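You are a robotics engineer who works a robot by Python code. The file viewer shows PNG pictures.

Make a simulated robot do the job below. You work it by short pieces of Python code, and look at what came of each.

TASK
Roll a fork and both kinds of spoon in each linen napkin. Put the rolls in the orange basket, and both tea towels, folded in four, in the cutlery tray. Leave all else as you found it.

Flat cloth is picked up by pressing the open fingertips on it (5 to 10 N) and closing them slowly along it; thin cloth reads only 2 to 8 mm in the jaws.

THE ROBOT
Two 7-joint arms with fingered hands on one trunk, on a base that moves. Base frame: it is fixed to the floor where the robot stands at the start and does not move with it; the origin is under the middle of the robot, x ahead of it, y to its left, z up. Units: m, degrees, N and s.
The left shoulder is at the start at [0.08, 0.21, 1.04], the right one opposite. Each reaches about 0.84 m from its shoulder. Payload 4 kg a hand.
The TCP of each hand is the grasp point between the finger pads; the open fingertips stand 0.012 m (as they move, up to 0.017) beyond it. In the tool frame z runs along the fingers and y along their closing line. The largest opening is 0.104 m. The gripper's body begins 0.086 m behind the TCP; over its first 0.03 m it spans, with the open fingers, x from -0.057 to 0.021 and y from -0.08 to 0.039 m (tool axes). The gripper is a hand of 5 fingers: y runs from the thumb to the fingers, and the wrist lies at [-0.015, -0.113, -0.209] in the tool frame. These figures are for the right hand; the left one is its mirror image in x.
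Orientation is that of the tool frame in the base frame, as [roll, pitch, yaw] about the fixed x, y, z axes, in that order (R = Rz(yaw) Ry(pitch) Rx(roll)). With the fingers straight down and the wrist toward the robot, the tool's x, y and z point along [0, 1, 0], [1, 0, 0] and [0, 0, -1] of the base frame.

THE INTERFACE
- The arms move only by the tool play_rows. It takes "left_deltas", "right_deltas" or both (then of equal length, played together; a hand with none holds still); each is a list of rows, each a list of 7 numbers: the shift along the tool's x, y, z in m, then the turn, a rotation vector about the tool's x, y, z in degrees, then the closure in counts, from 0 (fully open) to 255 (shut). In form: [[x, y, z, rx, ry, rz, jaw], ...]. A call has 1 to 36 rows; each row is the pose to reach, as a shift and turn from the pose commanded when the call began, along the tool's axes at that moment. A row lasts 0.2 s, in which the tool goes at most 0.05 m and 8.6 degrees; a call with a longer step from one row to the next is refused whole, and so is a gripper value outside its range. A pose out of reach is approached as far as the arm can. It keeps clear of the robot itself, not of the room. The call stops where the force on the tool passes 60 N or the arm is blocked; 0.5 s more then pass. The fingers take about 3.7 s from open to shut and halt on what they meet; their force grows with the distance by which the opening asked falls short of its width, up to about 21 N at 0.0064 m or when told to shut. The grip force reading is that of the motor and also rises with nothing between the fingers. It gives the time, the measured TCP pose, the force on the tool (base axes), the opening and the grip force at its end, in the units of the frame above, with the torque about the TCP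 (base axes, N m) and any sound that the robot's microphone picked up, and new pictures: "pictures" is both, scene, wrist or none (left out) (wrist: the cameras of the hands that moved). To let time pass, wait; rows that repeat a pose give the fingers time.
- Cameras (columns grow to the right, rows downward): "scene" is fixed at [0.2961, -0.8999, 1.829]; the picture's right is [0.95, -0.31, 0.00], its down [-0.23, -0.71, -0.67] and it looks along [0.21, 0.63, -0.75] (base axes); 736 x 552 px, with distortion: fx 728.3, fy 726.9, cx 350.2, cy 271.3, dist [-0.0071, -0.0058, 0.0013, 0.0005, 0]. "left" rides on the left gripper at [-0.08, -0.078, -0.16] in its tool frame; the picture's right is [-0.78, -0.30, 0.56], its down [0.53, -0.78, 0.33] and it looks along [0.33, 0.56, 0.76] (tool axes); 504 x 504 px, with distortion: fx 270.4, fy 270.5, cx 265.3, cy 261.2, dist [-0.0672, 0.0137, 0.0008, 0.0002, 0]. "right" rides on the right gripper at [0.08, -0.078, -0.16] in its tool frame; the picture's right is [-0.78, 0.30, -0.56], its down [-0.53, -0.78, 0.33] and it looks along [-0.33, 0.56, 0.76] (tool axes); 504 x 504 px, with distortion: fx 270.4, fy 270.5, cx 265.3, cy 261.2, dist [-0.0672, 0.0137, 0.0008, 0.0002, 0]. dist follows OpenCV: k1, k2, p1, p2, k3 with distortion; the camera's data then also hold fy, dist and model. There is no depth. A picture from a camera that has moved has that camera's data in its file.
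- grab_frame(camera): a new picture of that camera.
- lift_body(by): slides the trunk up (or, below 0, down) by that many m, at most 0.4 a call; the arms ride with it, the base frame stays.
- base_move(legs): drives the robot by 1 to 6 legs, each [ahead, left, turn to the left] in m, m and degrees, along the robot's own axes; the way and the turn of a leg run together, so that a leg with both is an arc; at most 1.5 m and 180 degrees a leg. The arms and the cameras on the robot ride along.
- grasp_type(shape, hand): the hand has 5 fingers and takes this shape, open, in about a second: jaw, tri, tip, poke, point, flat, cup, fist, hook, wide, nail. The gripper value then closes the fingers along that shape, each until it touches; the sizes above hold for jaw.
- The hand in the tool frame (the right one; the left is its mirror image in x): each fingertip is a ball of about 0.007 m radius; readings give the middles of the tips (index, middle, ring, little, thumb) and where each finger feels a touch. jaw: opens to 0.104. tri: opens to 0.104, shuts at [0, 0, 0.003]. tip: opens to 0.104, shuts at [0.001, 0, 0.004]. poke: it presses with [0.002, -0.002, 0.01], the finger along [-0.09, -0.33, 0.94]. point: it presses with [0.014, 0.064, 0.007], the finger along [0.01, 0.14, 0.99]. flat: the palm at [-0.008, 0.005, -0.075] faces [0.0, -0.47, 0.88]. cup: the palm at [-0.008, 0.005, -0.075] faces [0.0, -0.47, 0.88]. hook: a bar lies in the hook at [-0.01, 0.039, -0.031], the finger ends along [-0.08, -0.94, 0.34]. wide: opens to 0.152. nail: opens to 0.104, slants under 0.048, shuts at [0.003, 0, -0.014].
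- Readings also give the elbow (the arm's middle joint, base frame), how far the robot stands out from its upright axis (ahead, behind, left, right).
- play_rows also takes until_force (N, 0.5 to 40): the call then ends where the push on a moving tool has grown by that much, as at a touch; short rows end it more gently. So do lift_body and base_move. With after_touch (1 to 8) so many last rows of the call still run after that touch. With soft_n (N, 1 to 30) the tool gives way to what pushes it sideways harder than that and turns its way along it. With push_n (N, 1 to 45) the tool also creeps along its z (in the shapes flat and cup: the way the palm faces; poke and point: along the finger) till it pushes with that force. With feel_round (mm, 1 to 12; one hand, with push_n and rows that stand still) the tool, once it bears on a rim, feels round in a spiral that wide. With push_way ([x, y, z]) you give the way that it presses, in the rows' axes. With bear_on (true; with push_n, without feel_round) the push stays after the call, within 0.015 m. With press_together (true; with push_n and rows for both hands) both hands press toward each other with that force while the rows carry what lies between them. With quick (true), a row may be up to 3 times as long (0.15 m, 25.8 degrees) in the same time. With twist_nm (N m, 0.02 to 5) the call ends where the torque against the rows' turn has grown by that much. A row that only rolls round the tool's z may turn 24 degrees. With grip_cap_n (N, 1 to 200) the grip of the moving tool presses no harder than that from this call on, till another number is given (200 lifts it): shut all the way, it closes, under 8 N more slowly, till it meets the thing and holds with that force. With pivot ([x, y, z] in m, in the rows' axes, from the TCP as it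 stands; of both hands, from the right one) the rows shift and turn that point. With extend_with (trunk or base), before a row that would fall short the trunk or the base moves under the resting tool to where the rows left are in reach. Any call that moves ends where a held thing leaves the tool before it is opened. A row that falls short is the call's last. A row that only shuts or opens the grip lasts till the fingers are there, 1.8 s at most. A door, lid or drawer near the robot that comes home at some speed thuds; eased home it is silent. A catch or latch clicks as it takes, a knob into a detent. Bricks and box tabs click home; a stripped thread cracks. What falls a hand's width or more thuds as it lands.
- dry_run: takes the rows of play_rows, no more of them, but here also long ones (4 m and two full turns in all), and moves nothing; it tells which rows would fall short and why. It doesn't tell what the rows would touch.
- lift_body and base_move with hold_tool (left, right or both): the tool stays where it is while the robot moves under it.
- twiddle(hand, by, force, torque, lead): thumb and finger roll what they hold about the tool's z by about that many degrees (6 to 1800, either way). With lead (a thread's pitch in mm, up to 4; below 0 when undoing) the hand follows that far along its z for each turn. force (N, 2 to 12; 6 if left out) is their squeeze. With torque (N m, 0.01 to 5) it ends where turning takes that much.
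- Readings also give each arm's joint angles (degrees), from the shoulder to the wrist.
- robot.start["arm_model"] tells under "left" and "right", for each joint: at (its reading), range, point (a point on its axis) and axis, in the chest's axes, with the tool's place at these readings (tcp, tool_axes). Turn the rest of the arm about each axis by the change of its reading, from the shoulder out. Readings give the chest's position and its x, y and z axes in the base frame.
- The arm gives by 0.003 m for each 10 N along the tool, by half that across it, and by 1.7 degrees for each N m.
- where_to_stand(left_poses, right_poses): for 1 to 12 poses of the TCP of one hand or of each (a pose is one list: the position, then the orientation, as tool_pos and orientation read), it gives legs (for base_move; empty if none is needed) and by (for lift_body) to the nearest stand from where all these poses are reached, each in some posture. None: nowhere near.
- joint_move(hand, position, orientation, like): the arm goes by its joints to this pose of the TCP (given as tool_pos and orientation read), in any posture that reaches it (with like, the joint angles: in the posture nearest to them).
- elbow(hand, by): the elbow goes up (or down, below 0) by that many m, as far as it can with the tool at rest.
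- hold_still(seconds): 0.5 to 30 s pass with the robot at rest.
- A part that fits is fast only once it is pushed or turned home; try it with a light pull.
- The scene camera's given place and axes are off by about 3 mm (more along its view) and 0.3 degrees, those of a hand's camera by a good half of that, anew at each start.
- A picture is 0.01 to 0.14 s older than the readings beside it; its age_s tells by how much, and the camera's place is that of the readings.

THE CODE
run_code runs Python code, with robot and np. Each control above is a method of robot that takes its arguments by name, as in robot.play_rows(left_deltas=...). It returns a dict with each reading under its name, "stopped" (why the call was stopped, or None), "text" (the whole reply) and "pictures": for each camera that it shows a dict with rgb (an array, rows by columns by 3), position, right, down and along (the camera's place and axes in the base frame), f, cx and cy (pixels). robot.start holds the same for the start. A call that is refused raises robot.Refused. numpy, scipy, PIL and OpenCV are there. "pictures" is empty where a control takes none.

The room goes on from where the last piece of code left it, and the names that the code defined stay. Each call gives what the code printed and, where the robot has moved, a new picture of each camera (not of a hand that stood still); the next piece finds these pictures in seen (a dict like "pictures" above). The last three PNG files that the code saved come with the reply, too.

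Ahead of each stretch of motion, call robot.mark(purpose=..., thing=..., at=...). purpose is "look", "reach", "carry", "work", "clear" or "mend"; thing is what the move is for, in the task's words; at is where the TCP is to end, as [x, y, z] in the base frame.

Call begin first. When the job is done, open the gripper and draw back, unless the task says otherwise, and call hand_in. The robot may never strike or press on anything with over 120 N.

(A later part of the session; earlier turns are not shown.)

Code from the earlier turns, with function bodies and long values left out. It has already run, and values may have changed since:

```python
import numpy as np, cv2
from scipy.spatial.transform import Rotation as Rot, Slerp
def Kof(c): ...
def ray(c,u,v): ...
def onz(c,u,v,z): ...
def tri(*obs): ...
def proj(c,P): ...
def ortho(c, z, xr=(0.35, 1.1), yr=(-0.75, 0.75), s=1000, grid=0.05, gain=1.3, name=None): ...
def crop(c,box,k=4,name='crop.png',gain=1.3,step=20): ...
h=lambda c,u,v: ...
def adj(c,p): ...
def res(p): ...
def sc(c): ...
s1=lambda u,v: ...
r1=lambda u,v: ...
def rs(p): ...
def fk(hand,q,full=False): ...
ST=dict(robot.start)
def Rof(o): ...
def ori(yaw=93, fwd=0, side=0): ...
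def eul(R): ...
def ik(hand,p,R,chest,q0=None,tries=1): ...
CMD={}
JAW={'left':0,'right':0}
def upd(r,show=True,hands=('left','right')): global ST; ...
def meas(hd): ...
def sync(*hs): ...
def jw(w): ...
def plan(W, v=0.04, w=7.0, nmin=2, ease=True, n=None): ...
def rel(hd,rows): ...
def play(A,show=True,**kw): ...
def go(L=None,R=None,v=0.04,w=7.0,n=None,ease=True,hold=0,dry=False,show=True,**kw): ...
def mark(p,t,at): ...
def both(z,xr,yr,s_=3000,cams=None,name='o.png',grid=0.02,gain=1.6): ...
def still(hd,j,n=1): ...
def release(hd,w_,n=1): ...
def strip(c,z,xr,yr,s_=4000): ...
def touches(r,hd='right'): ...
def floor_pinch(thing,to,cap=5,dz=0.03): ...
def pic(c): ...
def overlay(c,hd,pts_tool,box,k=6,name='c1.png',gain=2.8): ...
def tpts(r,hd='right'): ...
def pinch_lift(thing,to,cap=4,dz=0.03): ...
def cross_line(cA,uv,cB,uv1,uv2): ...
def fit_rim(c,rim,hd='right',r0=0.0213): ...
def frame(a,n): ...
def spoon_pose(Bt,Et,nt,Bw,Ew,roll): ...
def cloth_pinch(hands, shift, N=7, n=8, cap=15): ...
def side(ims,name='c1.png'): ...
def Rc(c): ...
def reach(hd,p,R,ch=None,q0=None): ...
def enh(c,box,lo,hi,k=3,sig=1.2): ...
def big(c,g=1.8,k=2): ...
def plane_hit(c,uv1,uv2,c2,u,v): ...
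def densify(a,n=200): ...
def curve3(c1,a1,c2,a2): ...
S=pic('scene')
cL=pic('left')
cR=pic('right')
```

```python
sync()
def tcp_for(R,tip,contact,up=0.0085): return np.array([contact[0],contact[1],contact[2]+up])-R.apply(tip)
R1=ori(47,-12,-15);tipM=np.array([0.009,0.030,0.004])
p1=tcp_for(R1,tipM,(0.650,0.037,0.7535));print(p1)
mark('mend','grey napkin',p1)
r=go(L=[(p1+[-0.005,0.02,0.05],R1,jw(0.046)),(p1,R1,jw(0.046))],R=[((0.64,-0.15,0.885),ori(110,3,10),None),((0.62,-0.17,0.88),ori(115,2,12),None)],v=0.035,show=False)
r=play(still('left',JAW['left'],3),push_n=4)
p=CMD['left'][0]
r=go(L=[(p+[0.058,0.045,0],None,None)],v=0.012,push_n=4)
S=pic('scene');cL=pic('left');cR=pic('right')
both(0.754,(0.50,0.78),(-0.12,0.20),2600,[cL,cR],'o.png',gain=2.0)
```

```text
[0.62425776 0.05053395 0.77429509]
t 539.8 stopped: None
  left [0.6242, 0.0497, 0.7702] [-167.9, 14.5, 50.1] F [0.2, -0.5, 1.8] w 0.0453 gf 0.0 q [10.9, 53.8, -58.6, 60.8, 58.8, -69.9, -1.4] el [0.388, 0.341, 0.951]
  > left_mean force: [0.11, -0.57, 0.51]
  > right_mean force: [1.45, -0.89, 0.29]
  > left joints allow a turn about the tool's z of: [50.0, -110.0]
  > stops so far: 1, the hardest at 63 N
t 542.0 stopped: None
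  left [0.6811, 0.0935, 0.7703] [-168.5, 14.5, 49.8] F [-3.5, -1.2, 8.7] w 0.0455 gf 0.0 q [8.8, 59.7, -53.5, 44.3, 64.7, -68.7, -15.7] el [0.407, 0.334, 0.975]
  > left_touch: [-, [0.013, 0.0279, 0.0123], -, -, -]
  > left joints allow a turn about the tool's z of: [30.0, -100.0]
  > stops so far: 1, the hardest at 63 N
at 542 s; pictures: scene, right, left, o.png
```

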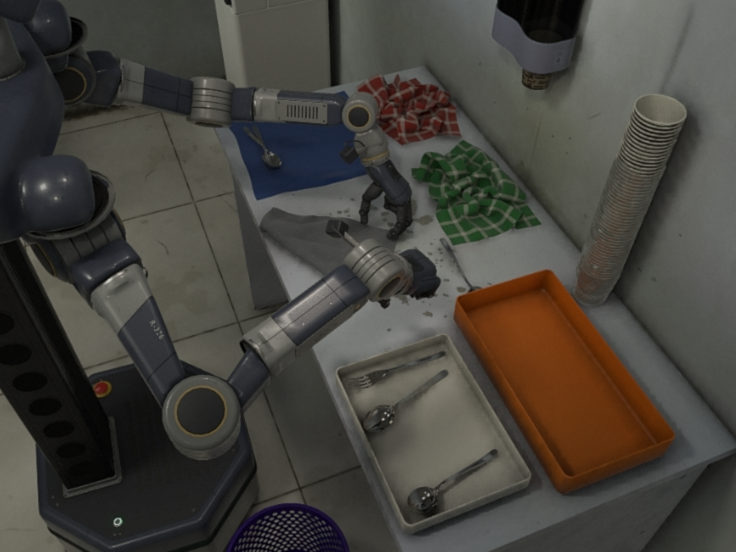

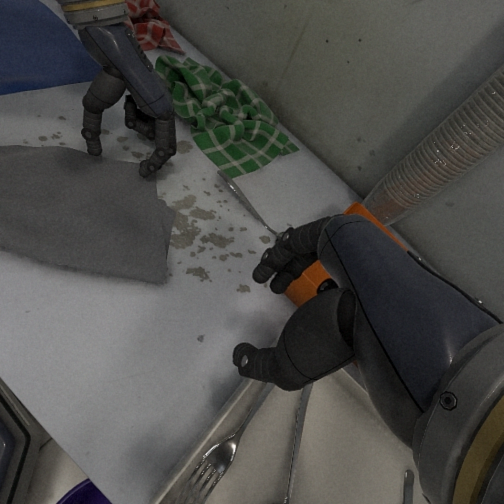

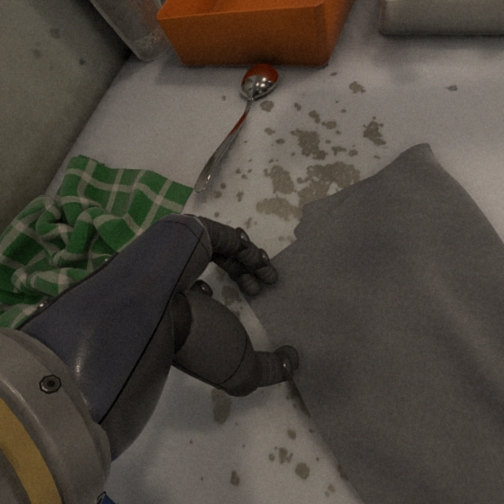

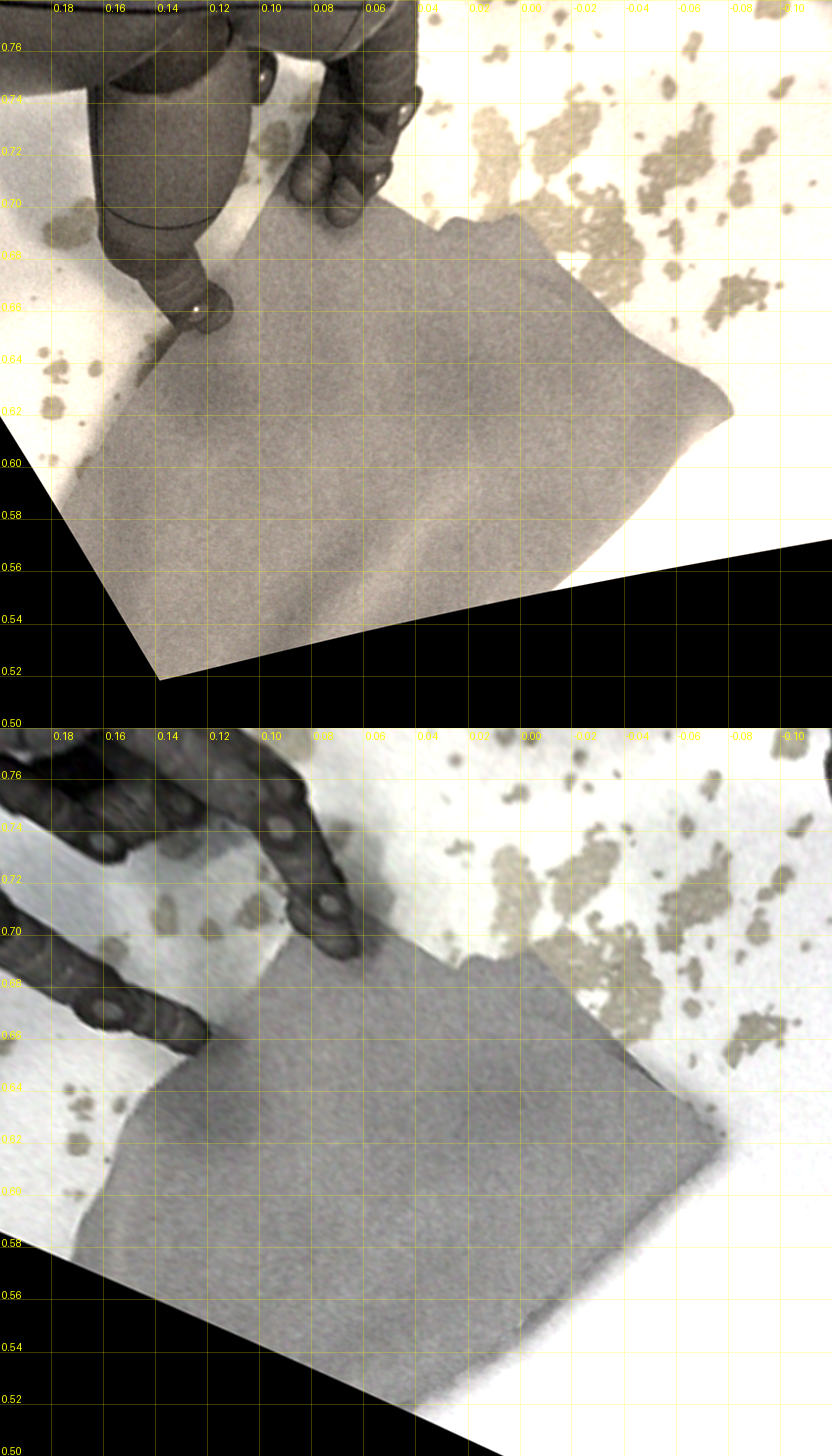

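```python
p,R=meas('left');c0=p+R.apply(np.array(ST['left_fingertips'][1]));print(c0)
c1=c0+[0.025,0.055,0]
R2=ori(74,-8,-10)
rows=[]
for k,t in enumerate((0.35,0.75,1.0,1.0)):
    Rk=Slerp([0,1],Rot.concatenate([R,R2]))((k+1)/4);rows.append((c0+(c1-c0)*t-Rk.apply(tipM),Rk,JAW['left']))
r=play({'left':rows},push_n=4)
S=pic('scene');cL=pic('left');cR=pic('right')
both(0.754,(0.52,0.80),(-0.08,0.24),2600,[cL,cR],'o.png',gain=2.0)
```

```text
[0.70724983 0.08010319 0.75845592]
t 543.3 stopped: None
  left [0.7028, 0.1364, 0.7685] [-171.7, 9.6, 75.5] F [0.9, -0.5, 6.7] w 0.0473 gf 0.0 q [17.0, 53.8, -56.9, 59.0, 44.1, -64.0, 16.6] el [0.38, 0.365, 0.951]
  > left_touch: [-, [0.0123, 0.0312, 0.0119], -, -, -]
  > left joints allow a turn about the tool's z of: [60.0, -90.0]
  > stops so far: 1, the hardest at 63 N
at 543 s; pictures: scene, left, o.png
```

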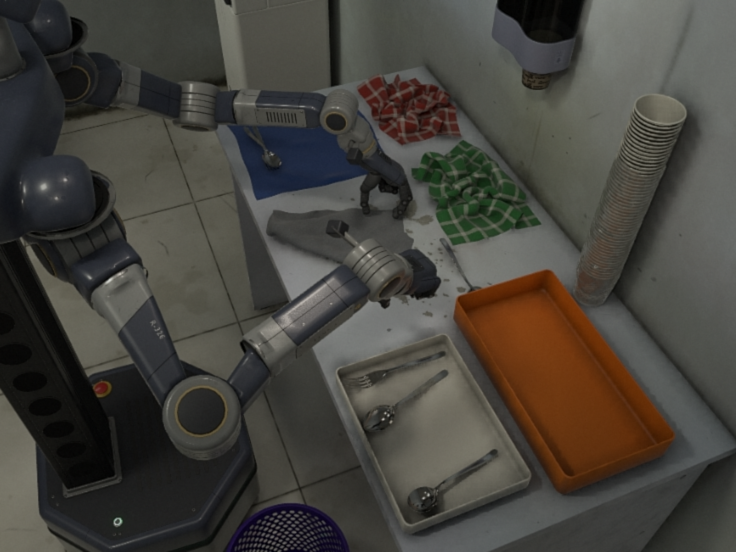

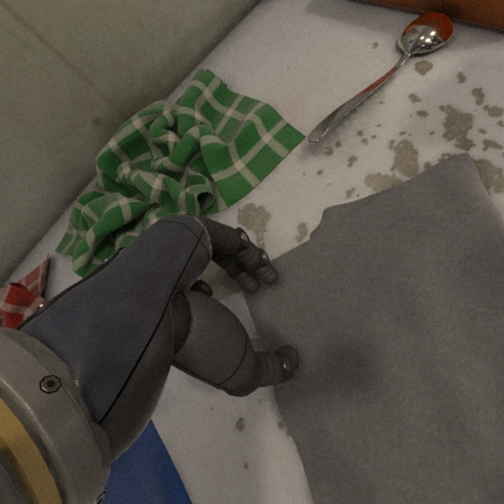

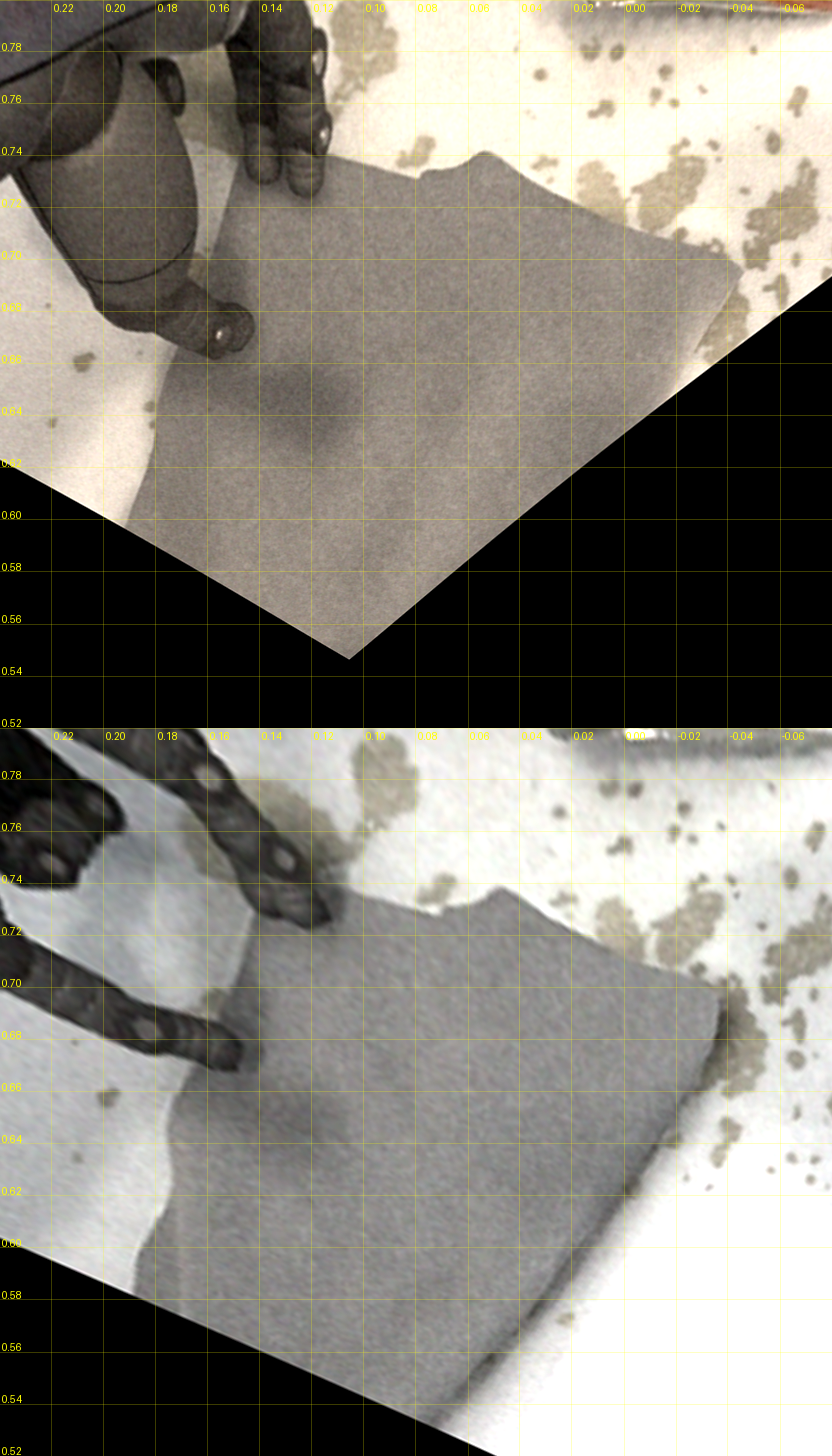

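```python
p,R=meas('left');c0=p+R.apply(np.array(ST['left_fingertips'][1]))
R3=ori(69,1.5,-1);tip2=np.array([0.009,0.027,0.004])
r=go(L=[(c0-R3.apply(tip2)+[0,0,0.001],R3,jw(0.040))],n=4,ease=False,push_n=3,show=False)
r=cloth_pinch(('left',),(0,0,0),N=10,n=11,cap=18)
```

```text
t 545.8 stopped: None
  left [0.7051, 0.1383, 0.7629] [179.3, 1.2, 69.2] F [-2.5, 0.0, 11.5] w 0.0389 gf 0.1 q [20.5, 49.3, -61.4, 66.7, 33.9, -57.3, 15.0] el [0.36, 0.373, 0.934]
  > left_mean force: [-1.72, 0.36, 8.4]
  > right_mean force: [1.38, -1.39, 0.25]
  > left joints allow a turn about the tool's z of: [70.0, -100.0]
  > stops so far: 1, the hardest at 63 N
t 550.2 stopped: None
  left [0.707, 0.1378, 0.7609] [178.3, 1.3, 69.3] F [0.7, -0.6, 10.4] w 0.0097 gf 17.7 q [20.7, 48.6, -61.3, 66.8, 33.2, -56.0, 15.1] el [0.358, 0.373, 0.931]
  > left_mean force: [0.5, -1.05, 9.58]
  > right_mean force: [0.84, -1.5, 0.14]
  > left joints allow a turn about the tool's z of: [70.0, -100.0]
  > stops so far: 1, the hardest at 63 N
left [[-0.0074, 0.0098, 0.003], [0.0094, 0.0102, 0.0021], [0.0259, -0.0036, -0.0663], [0.0361, -0.0059, -0.0708], [-0.0012, -0.0035, -0.0004]]
at 550 s; pictures: scene, left
```

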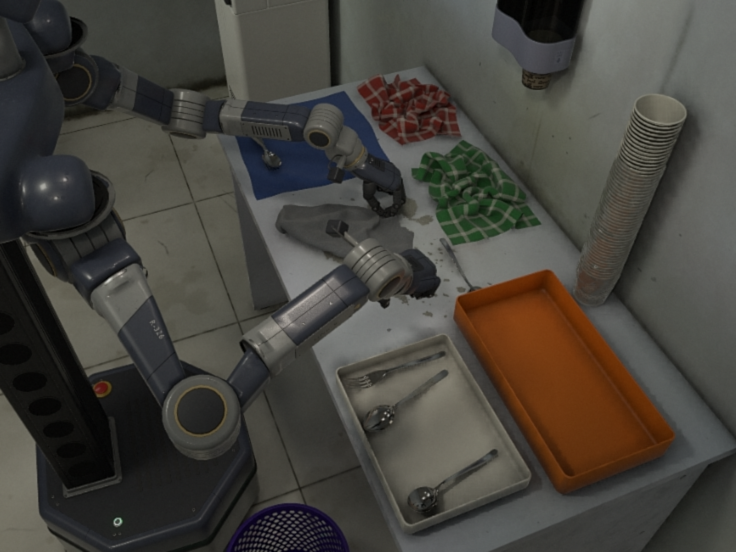

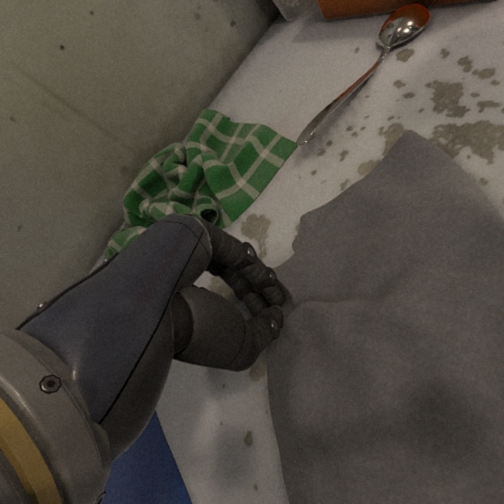

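```python
mark('mend','grey napkin',(0.63,0.12,1.17))
r=go(L=[((0.70,0.135,0.81),None,255)],v=0.015,show=False,ease=False);sync('left')
r=go(L=[((0.66,0.12,0.96),ori(75,8,-5),255),((0.63,0.11,1.17),ori(80,20,-8),255)],R=[((0.57,-0.15,0.90),ori(112,12,22),None),((0.53,-0.12,0.92),ori(110,25,35),None)],v=0.03,grip_cap_n=20,hold=3)
S=pic('scene');cL=pic('left');cR=pic('right')
side([crop(S,(270,20,430,280),3,None,gain=2.0,step=10),crop(cR,(0,0,300,400),2,None,gain=2.4),crop(cL,(250,260,504,504),3,None,gain=2.6)],'c1.png')
```

```text
t 555.6 stopped: None
  left [0.6302, 0.1091, 1.1693] [159.9, 7.4, 77.4] F [-0.2, 0.8, 0.8] w 0.004 gf 20.1 q [15.0, 83.8, -38.4, 97.0, 40.4, -99.7, 42.0] el [0.443, 0.368, 1.088]
  right [0.5301, -0.1205, 0.9189] [150.1, -31.3, 126.6] F [1.6, -0.6, -2.1] w 0.0464 gf 0.0 q [93.0, 46.0, -85.7, 107.9, 98.9, -53.8, -19.2] el [0.13, -0.354, 0.927]
  > left_mean force: [-0.15, 0.89, 0.9]
  > right_mean force: [1.86, -0.67, -2.26]
  > left joints allow a turn about the tool's z of: [130.0, -60.0]
  > right joints allow a turn about the tool's z of: [170.0, -160.0]
  > stops so far: 1, the hardest at 63 N
at 556 s; pictures: scene, right, left, c1.png
```

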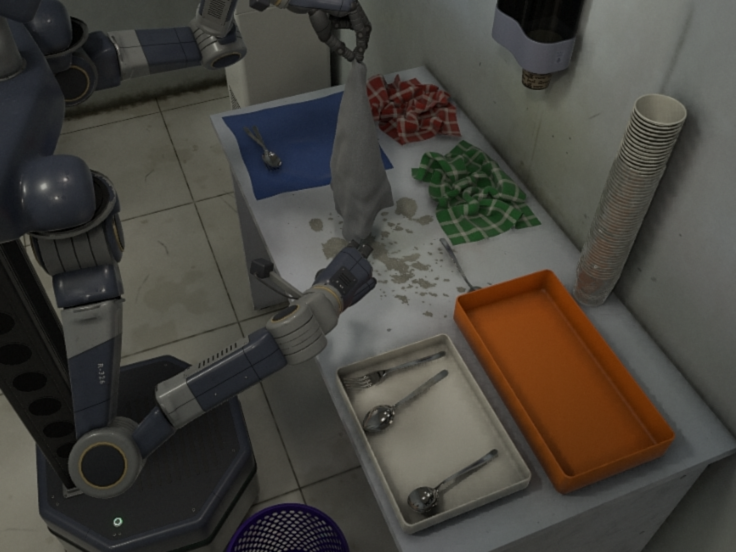

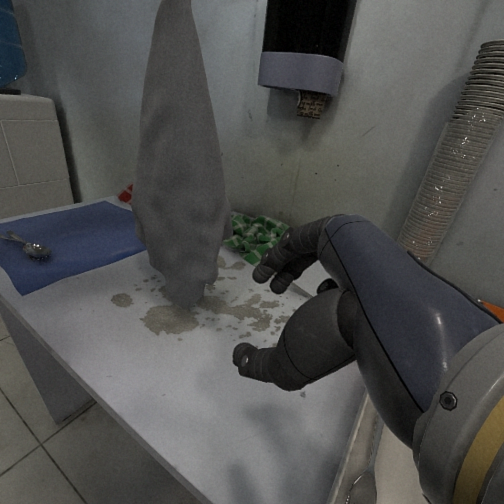

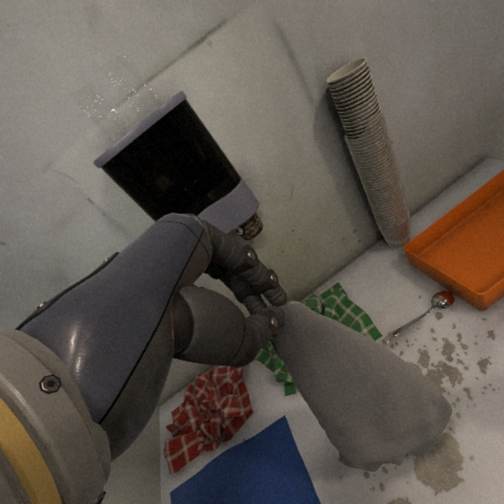

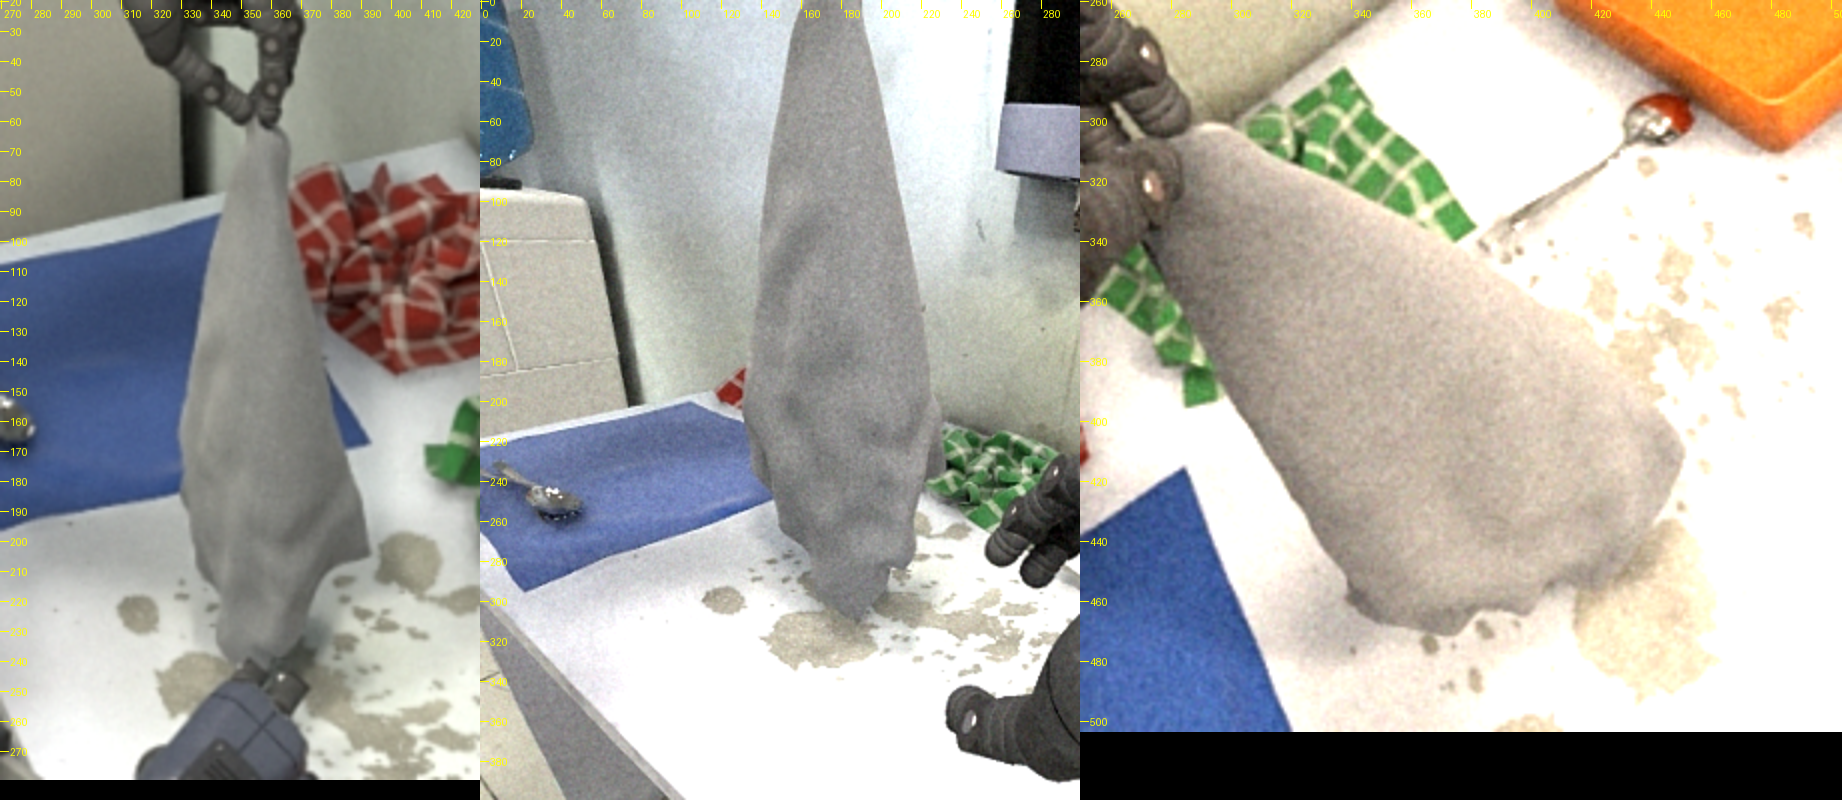

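```python
S=pic('scene');cL=pic('left');cR=pic('right')
print(tri((S,392,204),(cR,232,232)))
side([crop(S,(315,130,405,250),8,None,gain=2.0,step=10),crop(cR,(120,150,250,320),6,None,gain=2.4,step=10)],'c1.png')
```

```text
(array([0.6849, 0.04  , 0.8767]), [0.0003, 0.0003])
at 557 s; pictures: c1.png
```

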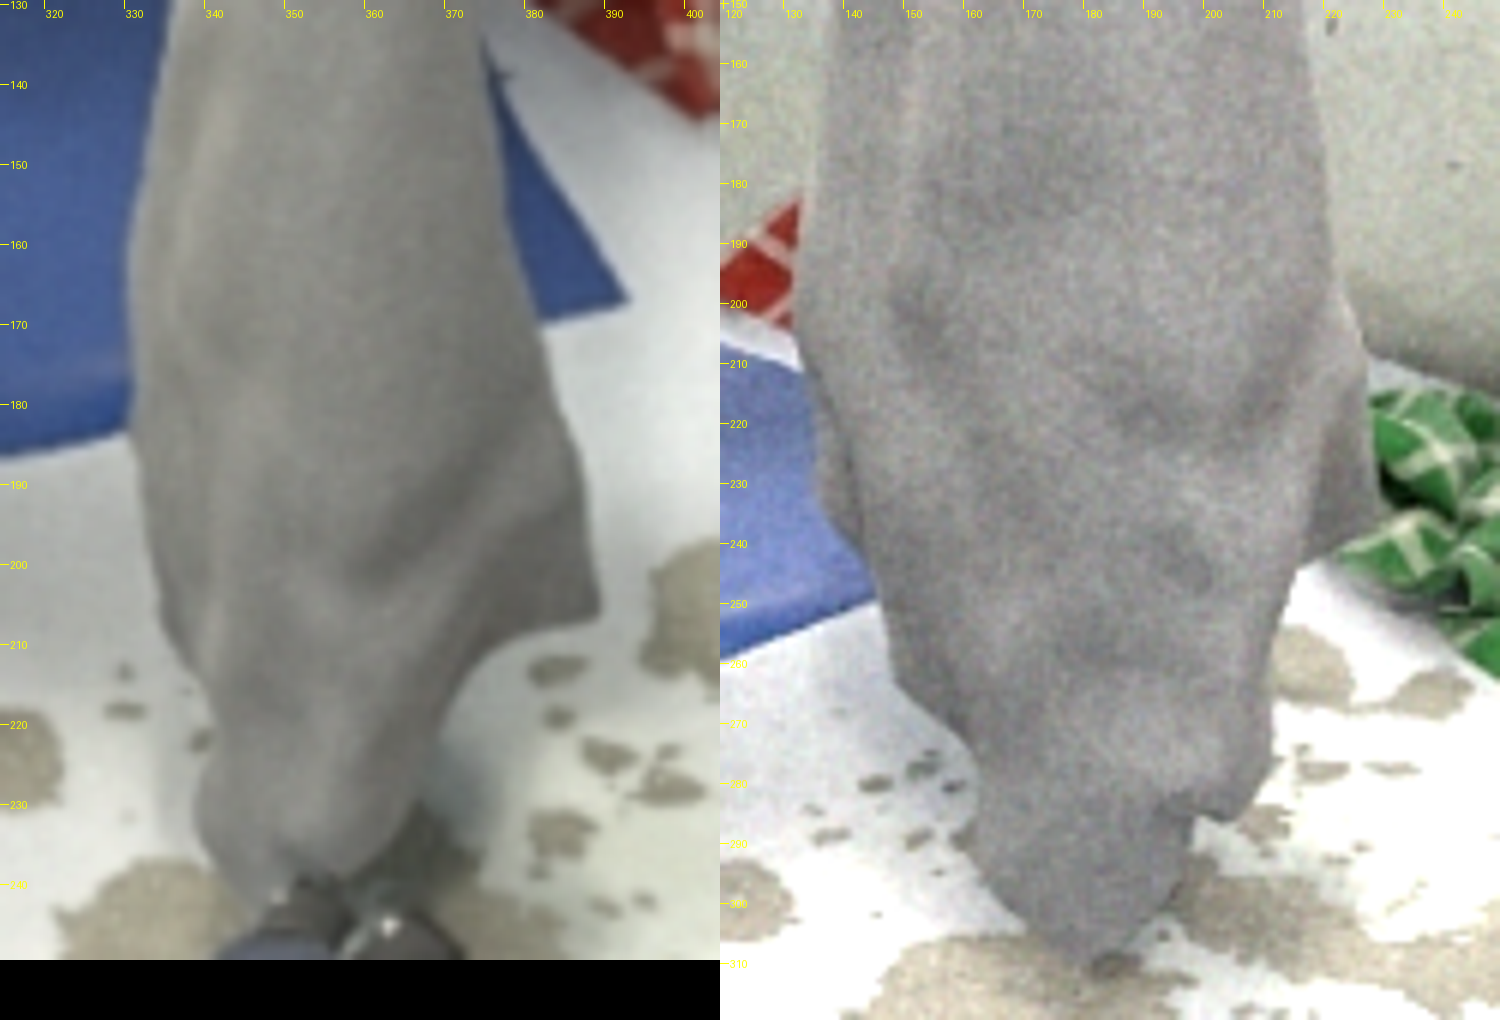

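```python
for z in(0.76,0.78,0.80,0.82,0.84,0.86):print(z,onz(cR,183,311,z).round(3),onz(S,348,246,z).round(3))
print(tri((S,389,207),(cR,230,237)))
print(tri((S,338.5,231),(cR,162,285)),tri((S,362,236),(cR,208,284)))
```

```text
0.76 [0.607 0.059 0.76 ] [0.605 0.067 0.76 ]
0.78 [0.592 0.041 0.78 ] [0.599 0.049 0.78 ]
0.8 [0.578 0.023 0.8  ] [0.593 0.031 0.8  ]
0.82 [0.564 0.006 0.82 ] [0.588 0.013 0.82 ]
0.84 [ 0.549 -0.012  0.84 ] [ 0.582 -0.005  0.84 ]
0.86 [ 0.535 -0.03   0.86 ] [ 0.576 -0.023  0.86 ]
(array([0.6786, 0.0383, 0.8715]), [0.0009, 0.0009])
(array([0.585 , 0.0715, 0.8098]), [0.0036, 0.0036]) (array([0.6195, 0.022 , 0.8257]), [0.002, 0.002])
at 557 s; pictures: none, as the robot has not moved
```

```python
mark('mend','grey napkin',(0.775,0.24,0.89))
r=go(L=[((0.68,0.15,1.06),ori(80,18,-8),255),((0.775,0.24,0.89),ori(80,18,-8),255)],R=[((0.57,-0.10,0.91),ori(110,12,22),None),((0.64,-0.06,0.875),ori(105,3,8),None)],v=0.03)
S=pic('scene');cL=pic('left');cR=pic('right')
both(0.755,(0.48,0.80),(-0.08,0.28),2600,[cL,cR],'o.png',gain=2.0)
```

```text
t 560.1 stopped: None
  left [0.7751, 0.2406, 0.8898] [161.8, 7.7, 77.7] F [-0.1, 1.1, 0.7] w 0.0031 gf 20.3 q [31.5, 52.6, -49.6, 72.4, 39.0, -52.1, 9.8] el [0.348, 0.413, 0.945]
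  right [0.6402, -0.0601, 0.8748] [176.8, -8.0, 105.4] F [-0.3, -0.5, -1.1] w 0.0464 gf 0.0 q [47.7, 70.5, -85.4, 95.7, 54.5, -58.4, 37.6] el [0.336, -0.363, 1.036]
  > left joints allow a turn about the tool's z of: [80.0, -120.0]
  > right joints allow a turn about the tool's z of: [160.0, -150.0]
  > stops so far: 1, the hardest at 63 N
at 560 s; pictures: scene, right, left, o.png
```

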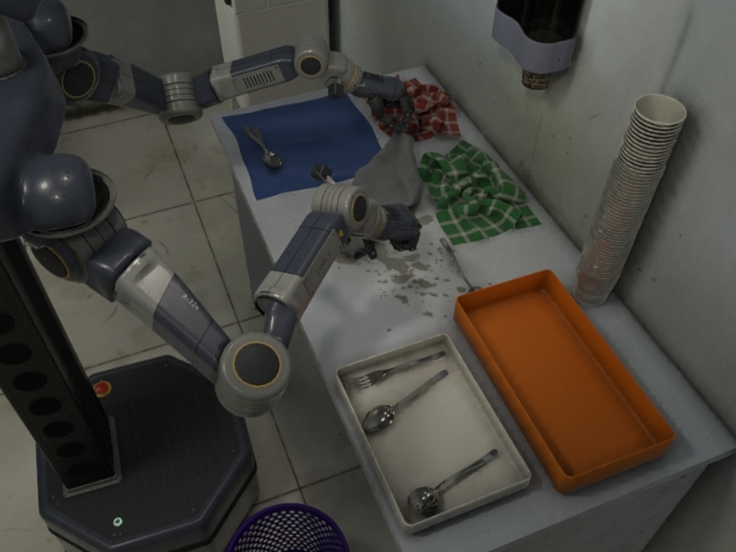

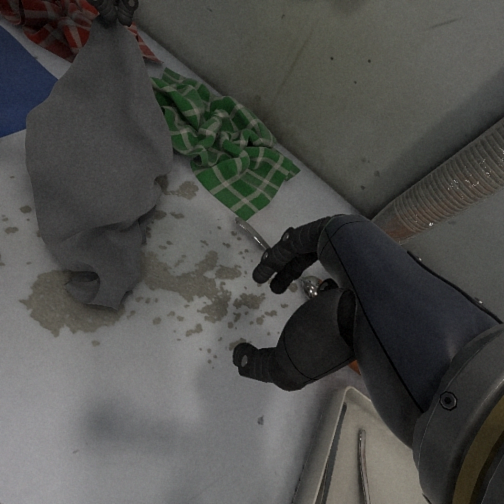

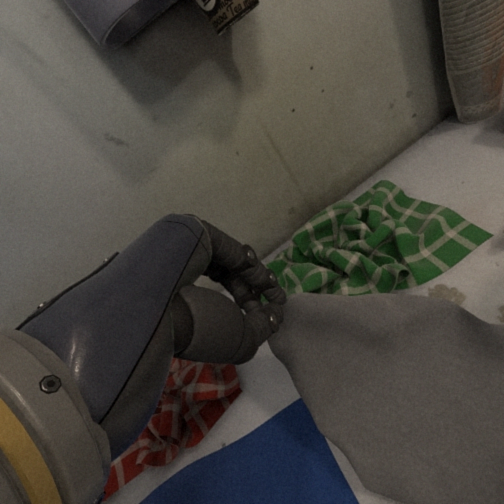

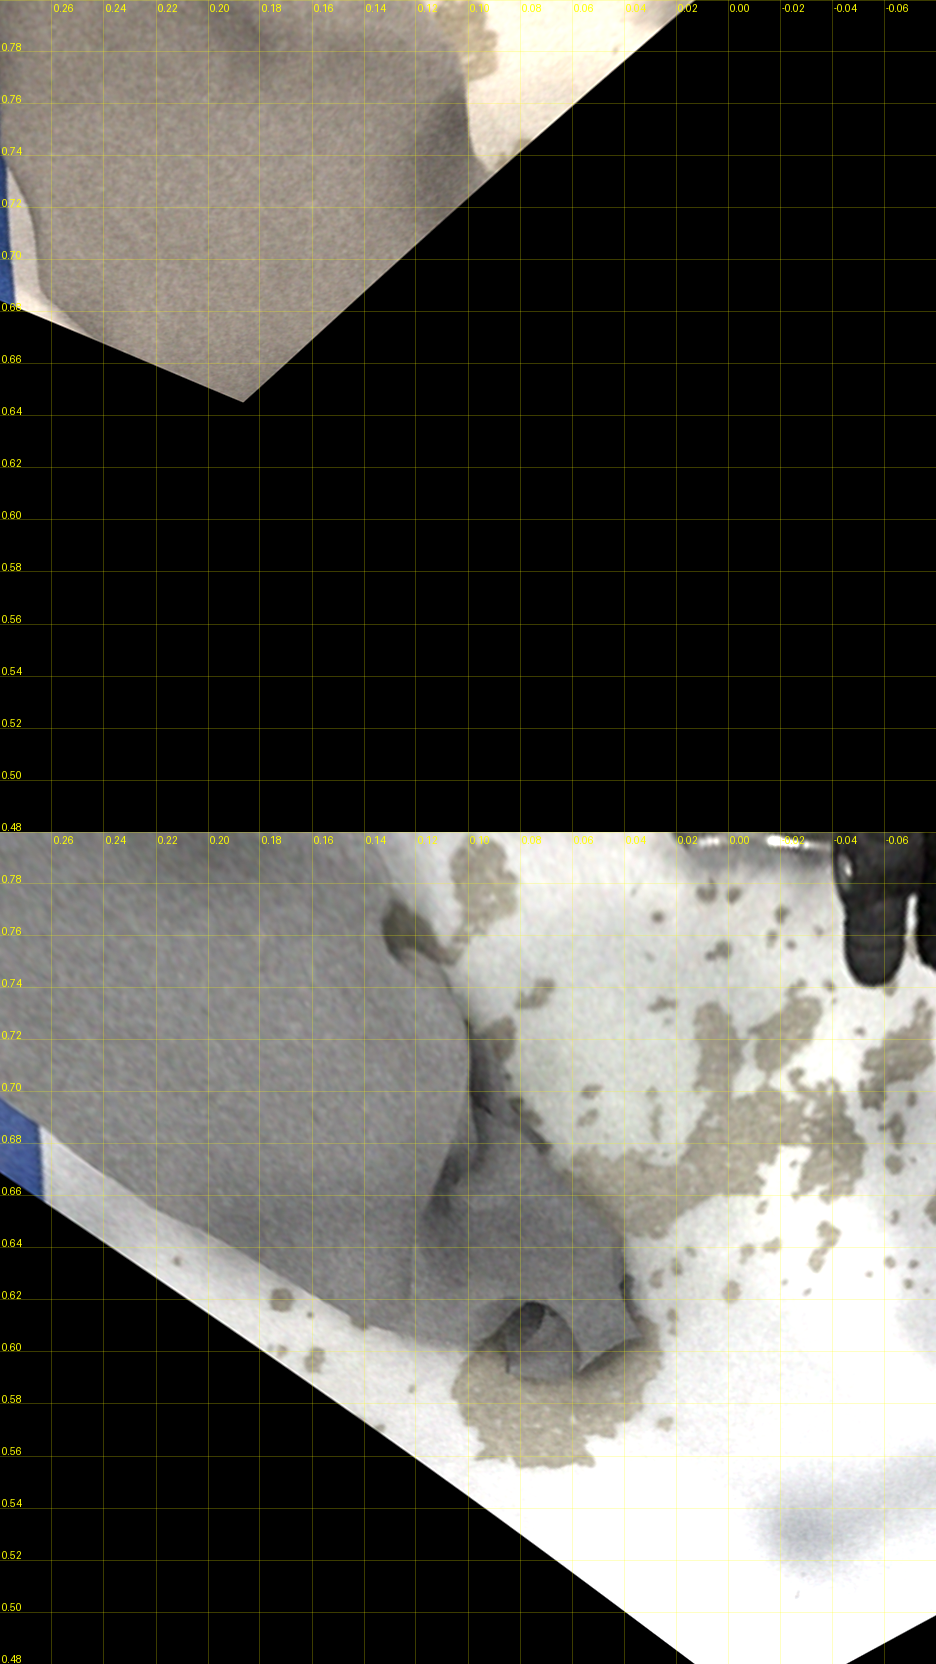

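```python
S=pic('scene'); cL=pic('left'); cR=pic('right')
from PIL import Image
Image.fromarray(S['rgb']).resize((1472,1104),Image.LANCZOS).save('s.png')
Image.fromarray(np.hstack([cL['rgb'],cR['rgb']])).resize((1764,882),Image.LANCZOS).save('h.png')
print(CMD,JAW)
```

```text
{'left': (array([0.775, 0.24 , 0.89 ]), Rotation.from_matrix(array([[ 0.21431173,  0.93660783,  0.27719353],
                            [ 0.96775561, -0.16514923, -0.19019677],
                            [-0.13236148,  0.30901699, -0.9418009 ]]))), 'right': (array([ 0.64 , -0.06 ,  0.875]), Rotation.from_matrix(array([[-0.26333581,  0.96460206,  0.01404003],
                            [ 0.95464033,  0.25846434,  0.14784461],
                            [ 0.13898237,  0.05233596, -0.98891094]])))} {'left': 255, 'right': 142}
at 561 s; pictures: s.png, h.png
```

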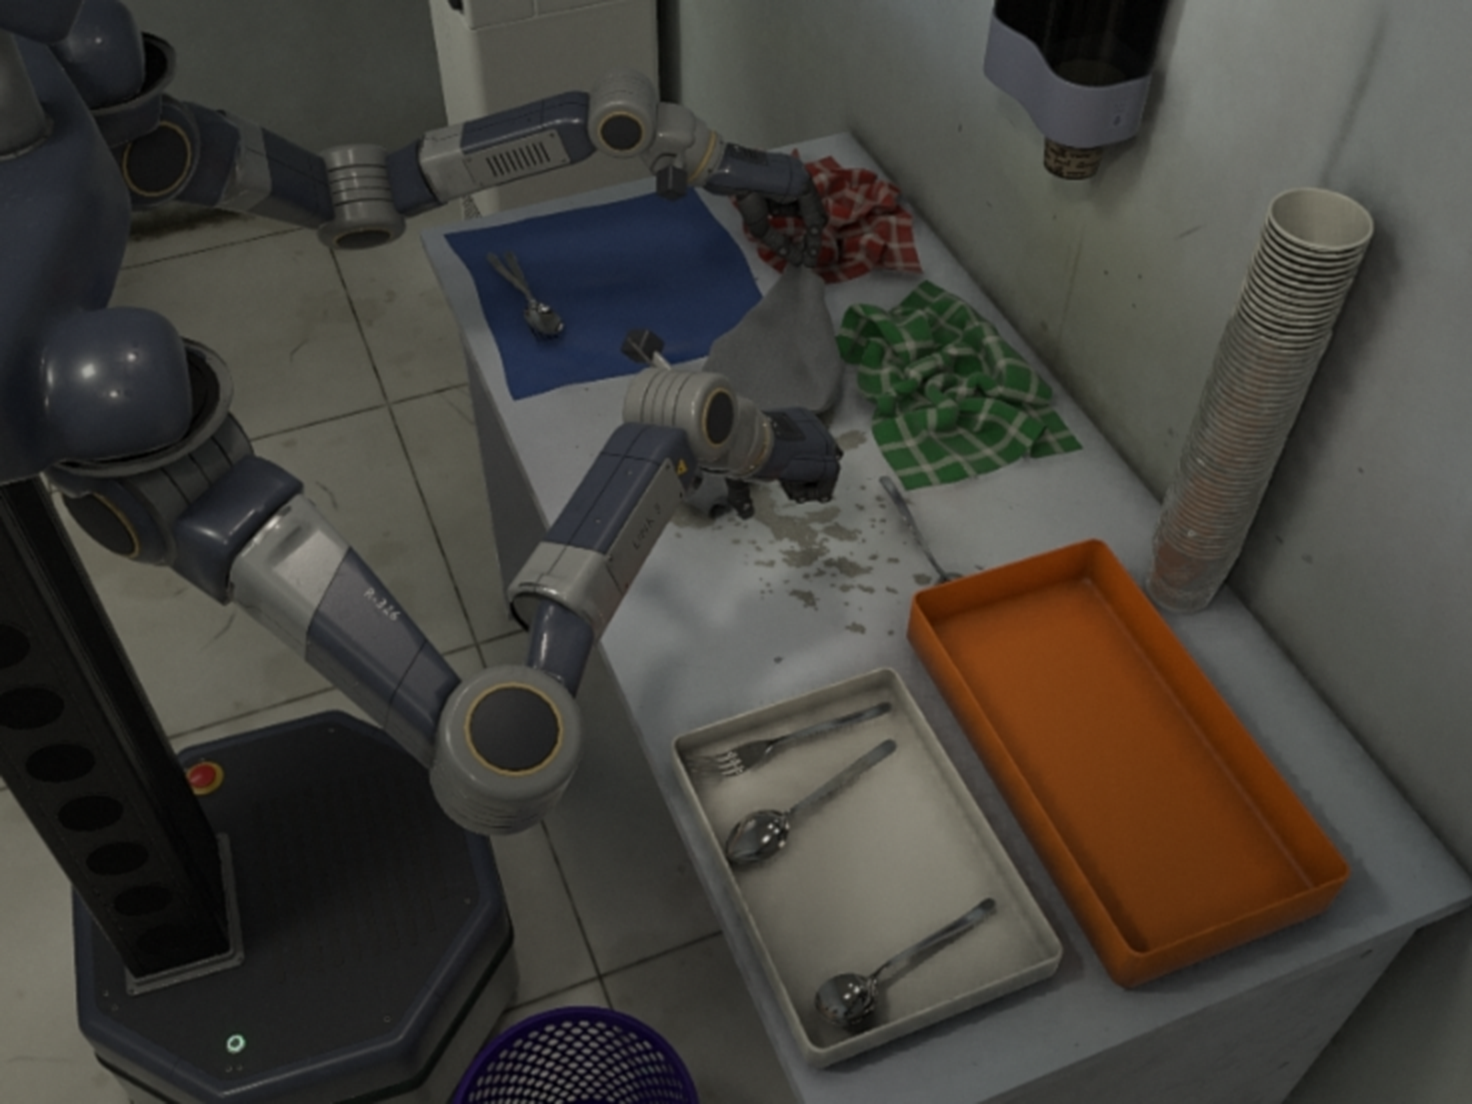

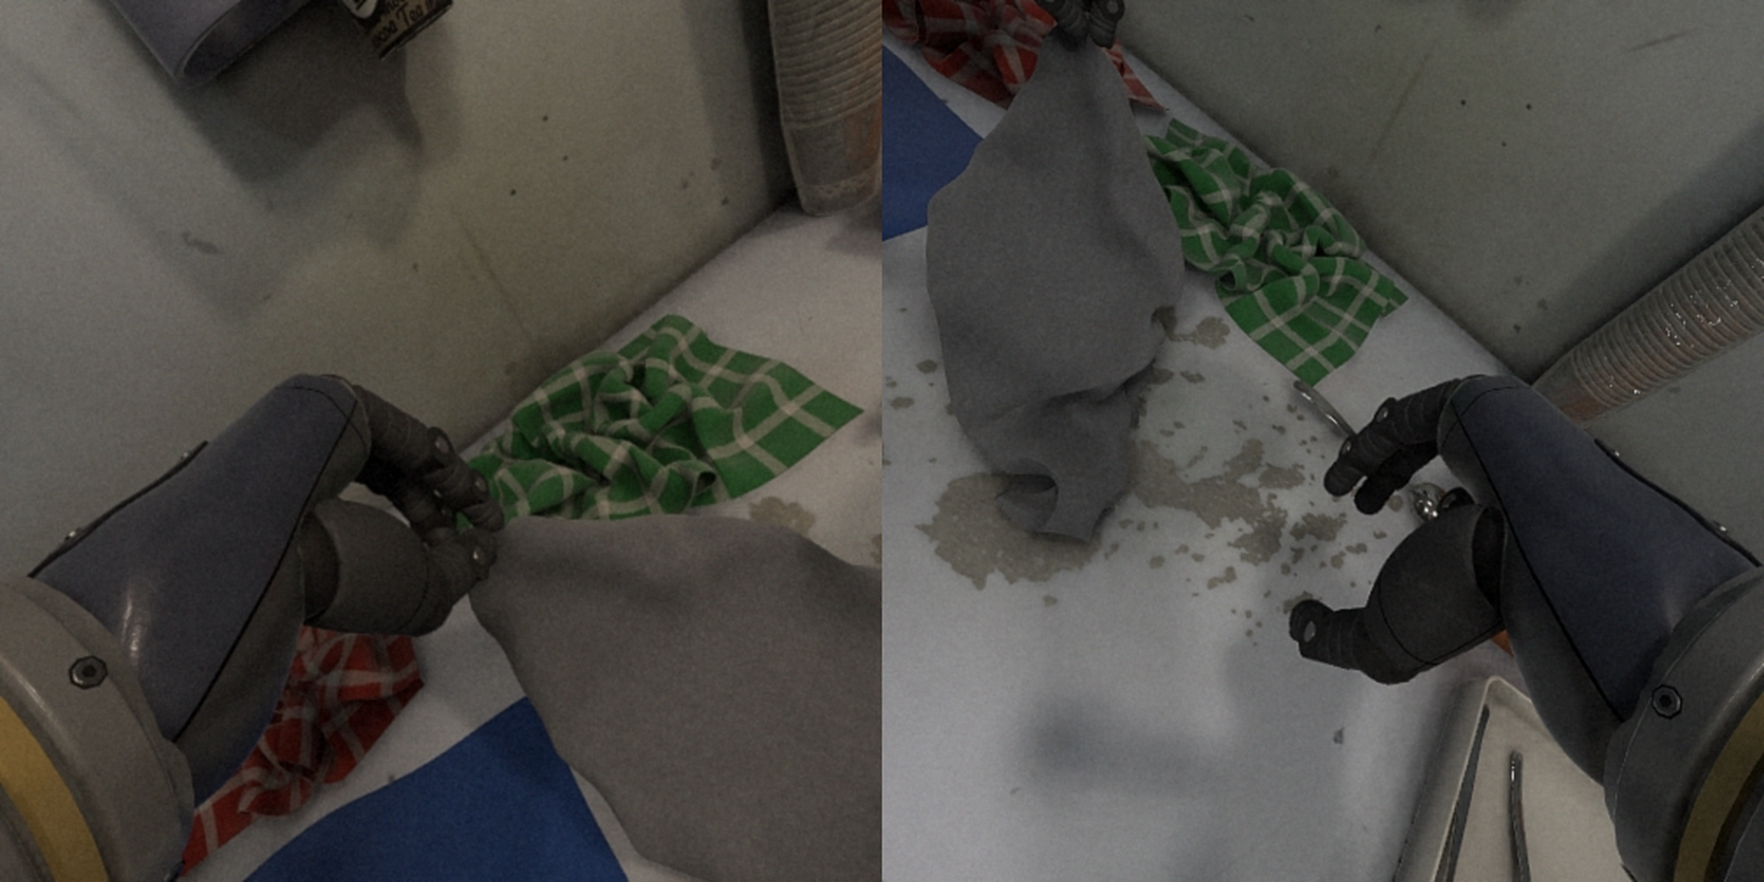

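```python
for p,R_ in [((0.63,0.12,1.20),ori(55,18,-8)),((0.63,0.12,1.20),ori(55,25,-15)),((0.60,0.12,1.20),ori(60,25,-15))]:
    print(reach('left',np.array(p),R_))
for p,R_ in [((0.63,-0.12,0.94),ori(95,5,50)),((0.63,0.03,0.90),ori(95,5,55)),((0.63,0.03,0.90),ori(120,5,55))]:
    print(reach('right',np.array(p),R_))
print(ST['left_joint angles'],ST['right_joint angles'])
```

```text
([30, 95, -46, 84, 80, -80, 19], np.float64(0.0), 29, [0.41, 0.44, 1.15])
([33, 88, -43, 88, 82, -73, 17], np.float64(0.0), 36, [0.4, 0.46, 1.11])
([37, 90, -45, 97, 79, -74, 29], np.float64(0.0), 34, [0.39, 0.47, 1.12])
([60, 46, -56, 88, 84, -66, 14], np.float64(0.0), 47, [0.25, -0.33, 0.92])
([47, 38, -64, 92, 69, -49, 27], np.float64(0.0), 55, [0.27, -0.28, 0.9])
([32, 47, -49, 67, 94, -70, -5], np.float64(0.0), 45, [0.33, -0.27, 0.93])
[31.5, 52.6, -49.6, 72.4, 39.0, -52.1, 9.8] [47.7, 70.5, -85.4, 95.7, 54.5, -58.4, 37.6]
at 561 s; pictures: none, as the robot has not moved
```

```python
mark('mend','grey linen napkin',(0.63,0.12,1.20))
r=go(L=[((0.70,0.17,1.04),ori(70,20,-10),255),((0.63,0.12,1.20),ori(55,22,-12),255)],
     R=[((0.635,-0.09,0.905),ori(100,4,28),jw(0.06)),((0.63,-0.12,0.94),ori(97,5,50),jw(0.07))],v=0.03,hold=3)
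S=pic('scene'); cL=pic('left'); cR=pic('right')
crop(S,(250,0,520,300),4,'s.png',1.5)
side([crop(cL,(0,0,504,504),2,None,1.6,40).resize((880,880)),crop(cR,(0,0,504,504),2,None,1.6,40).resize((880,880))],'h.png')
```

```text
t 564.8 stopped: None
  left [0.6299, 0.1192, 1.199] [157.7, 10.9, 50.5] F [-0.2, 1.1, 0.0] w 0.0009 gf 19.5 q [23.6, 84.6, -32.1, 86.6, 69.8, -86.8, 15.8] el [0.427, 0.408, 1.091]
  right [0.63, -0.1209, 0.9385] [171.8, -49.6, 103.5] F [0.1, -0.4, -0.7] w 0.0689 gf 0.1 q [65.7, 56.9, -70.6, 86.8, 97.6, -56.6, 10.9] el [0.245, -0.374, 0.967]
  > left_mean force: [-0.36, 1.16, -0.06]
  > right_mean force: [0.11, -0.36, -0.89]
  > left joints allow a turn about the tool's z of: [90.0, -90.0]
  > right joints allow a turn about the tool's z of: [150.0, -100.0]
  > stops so far: 1, the hardest at 63 N
at 565 s; pictures: scene, right, left, s.png, h.png
```

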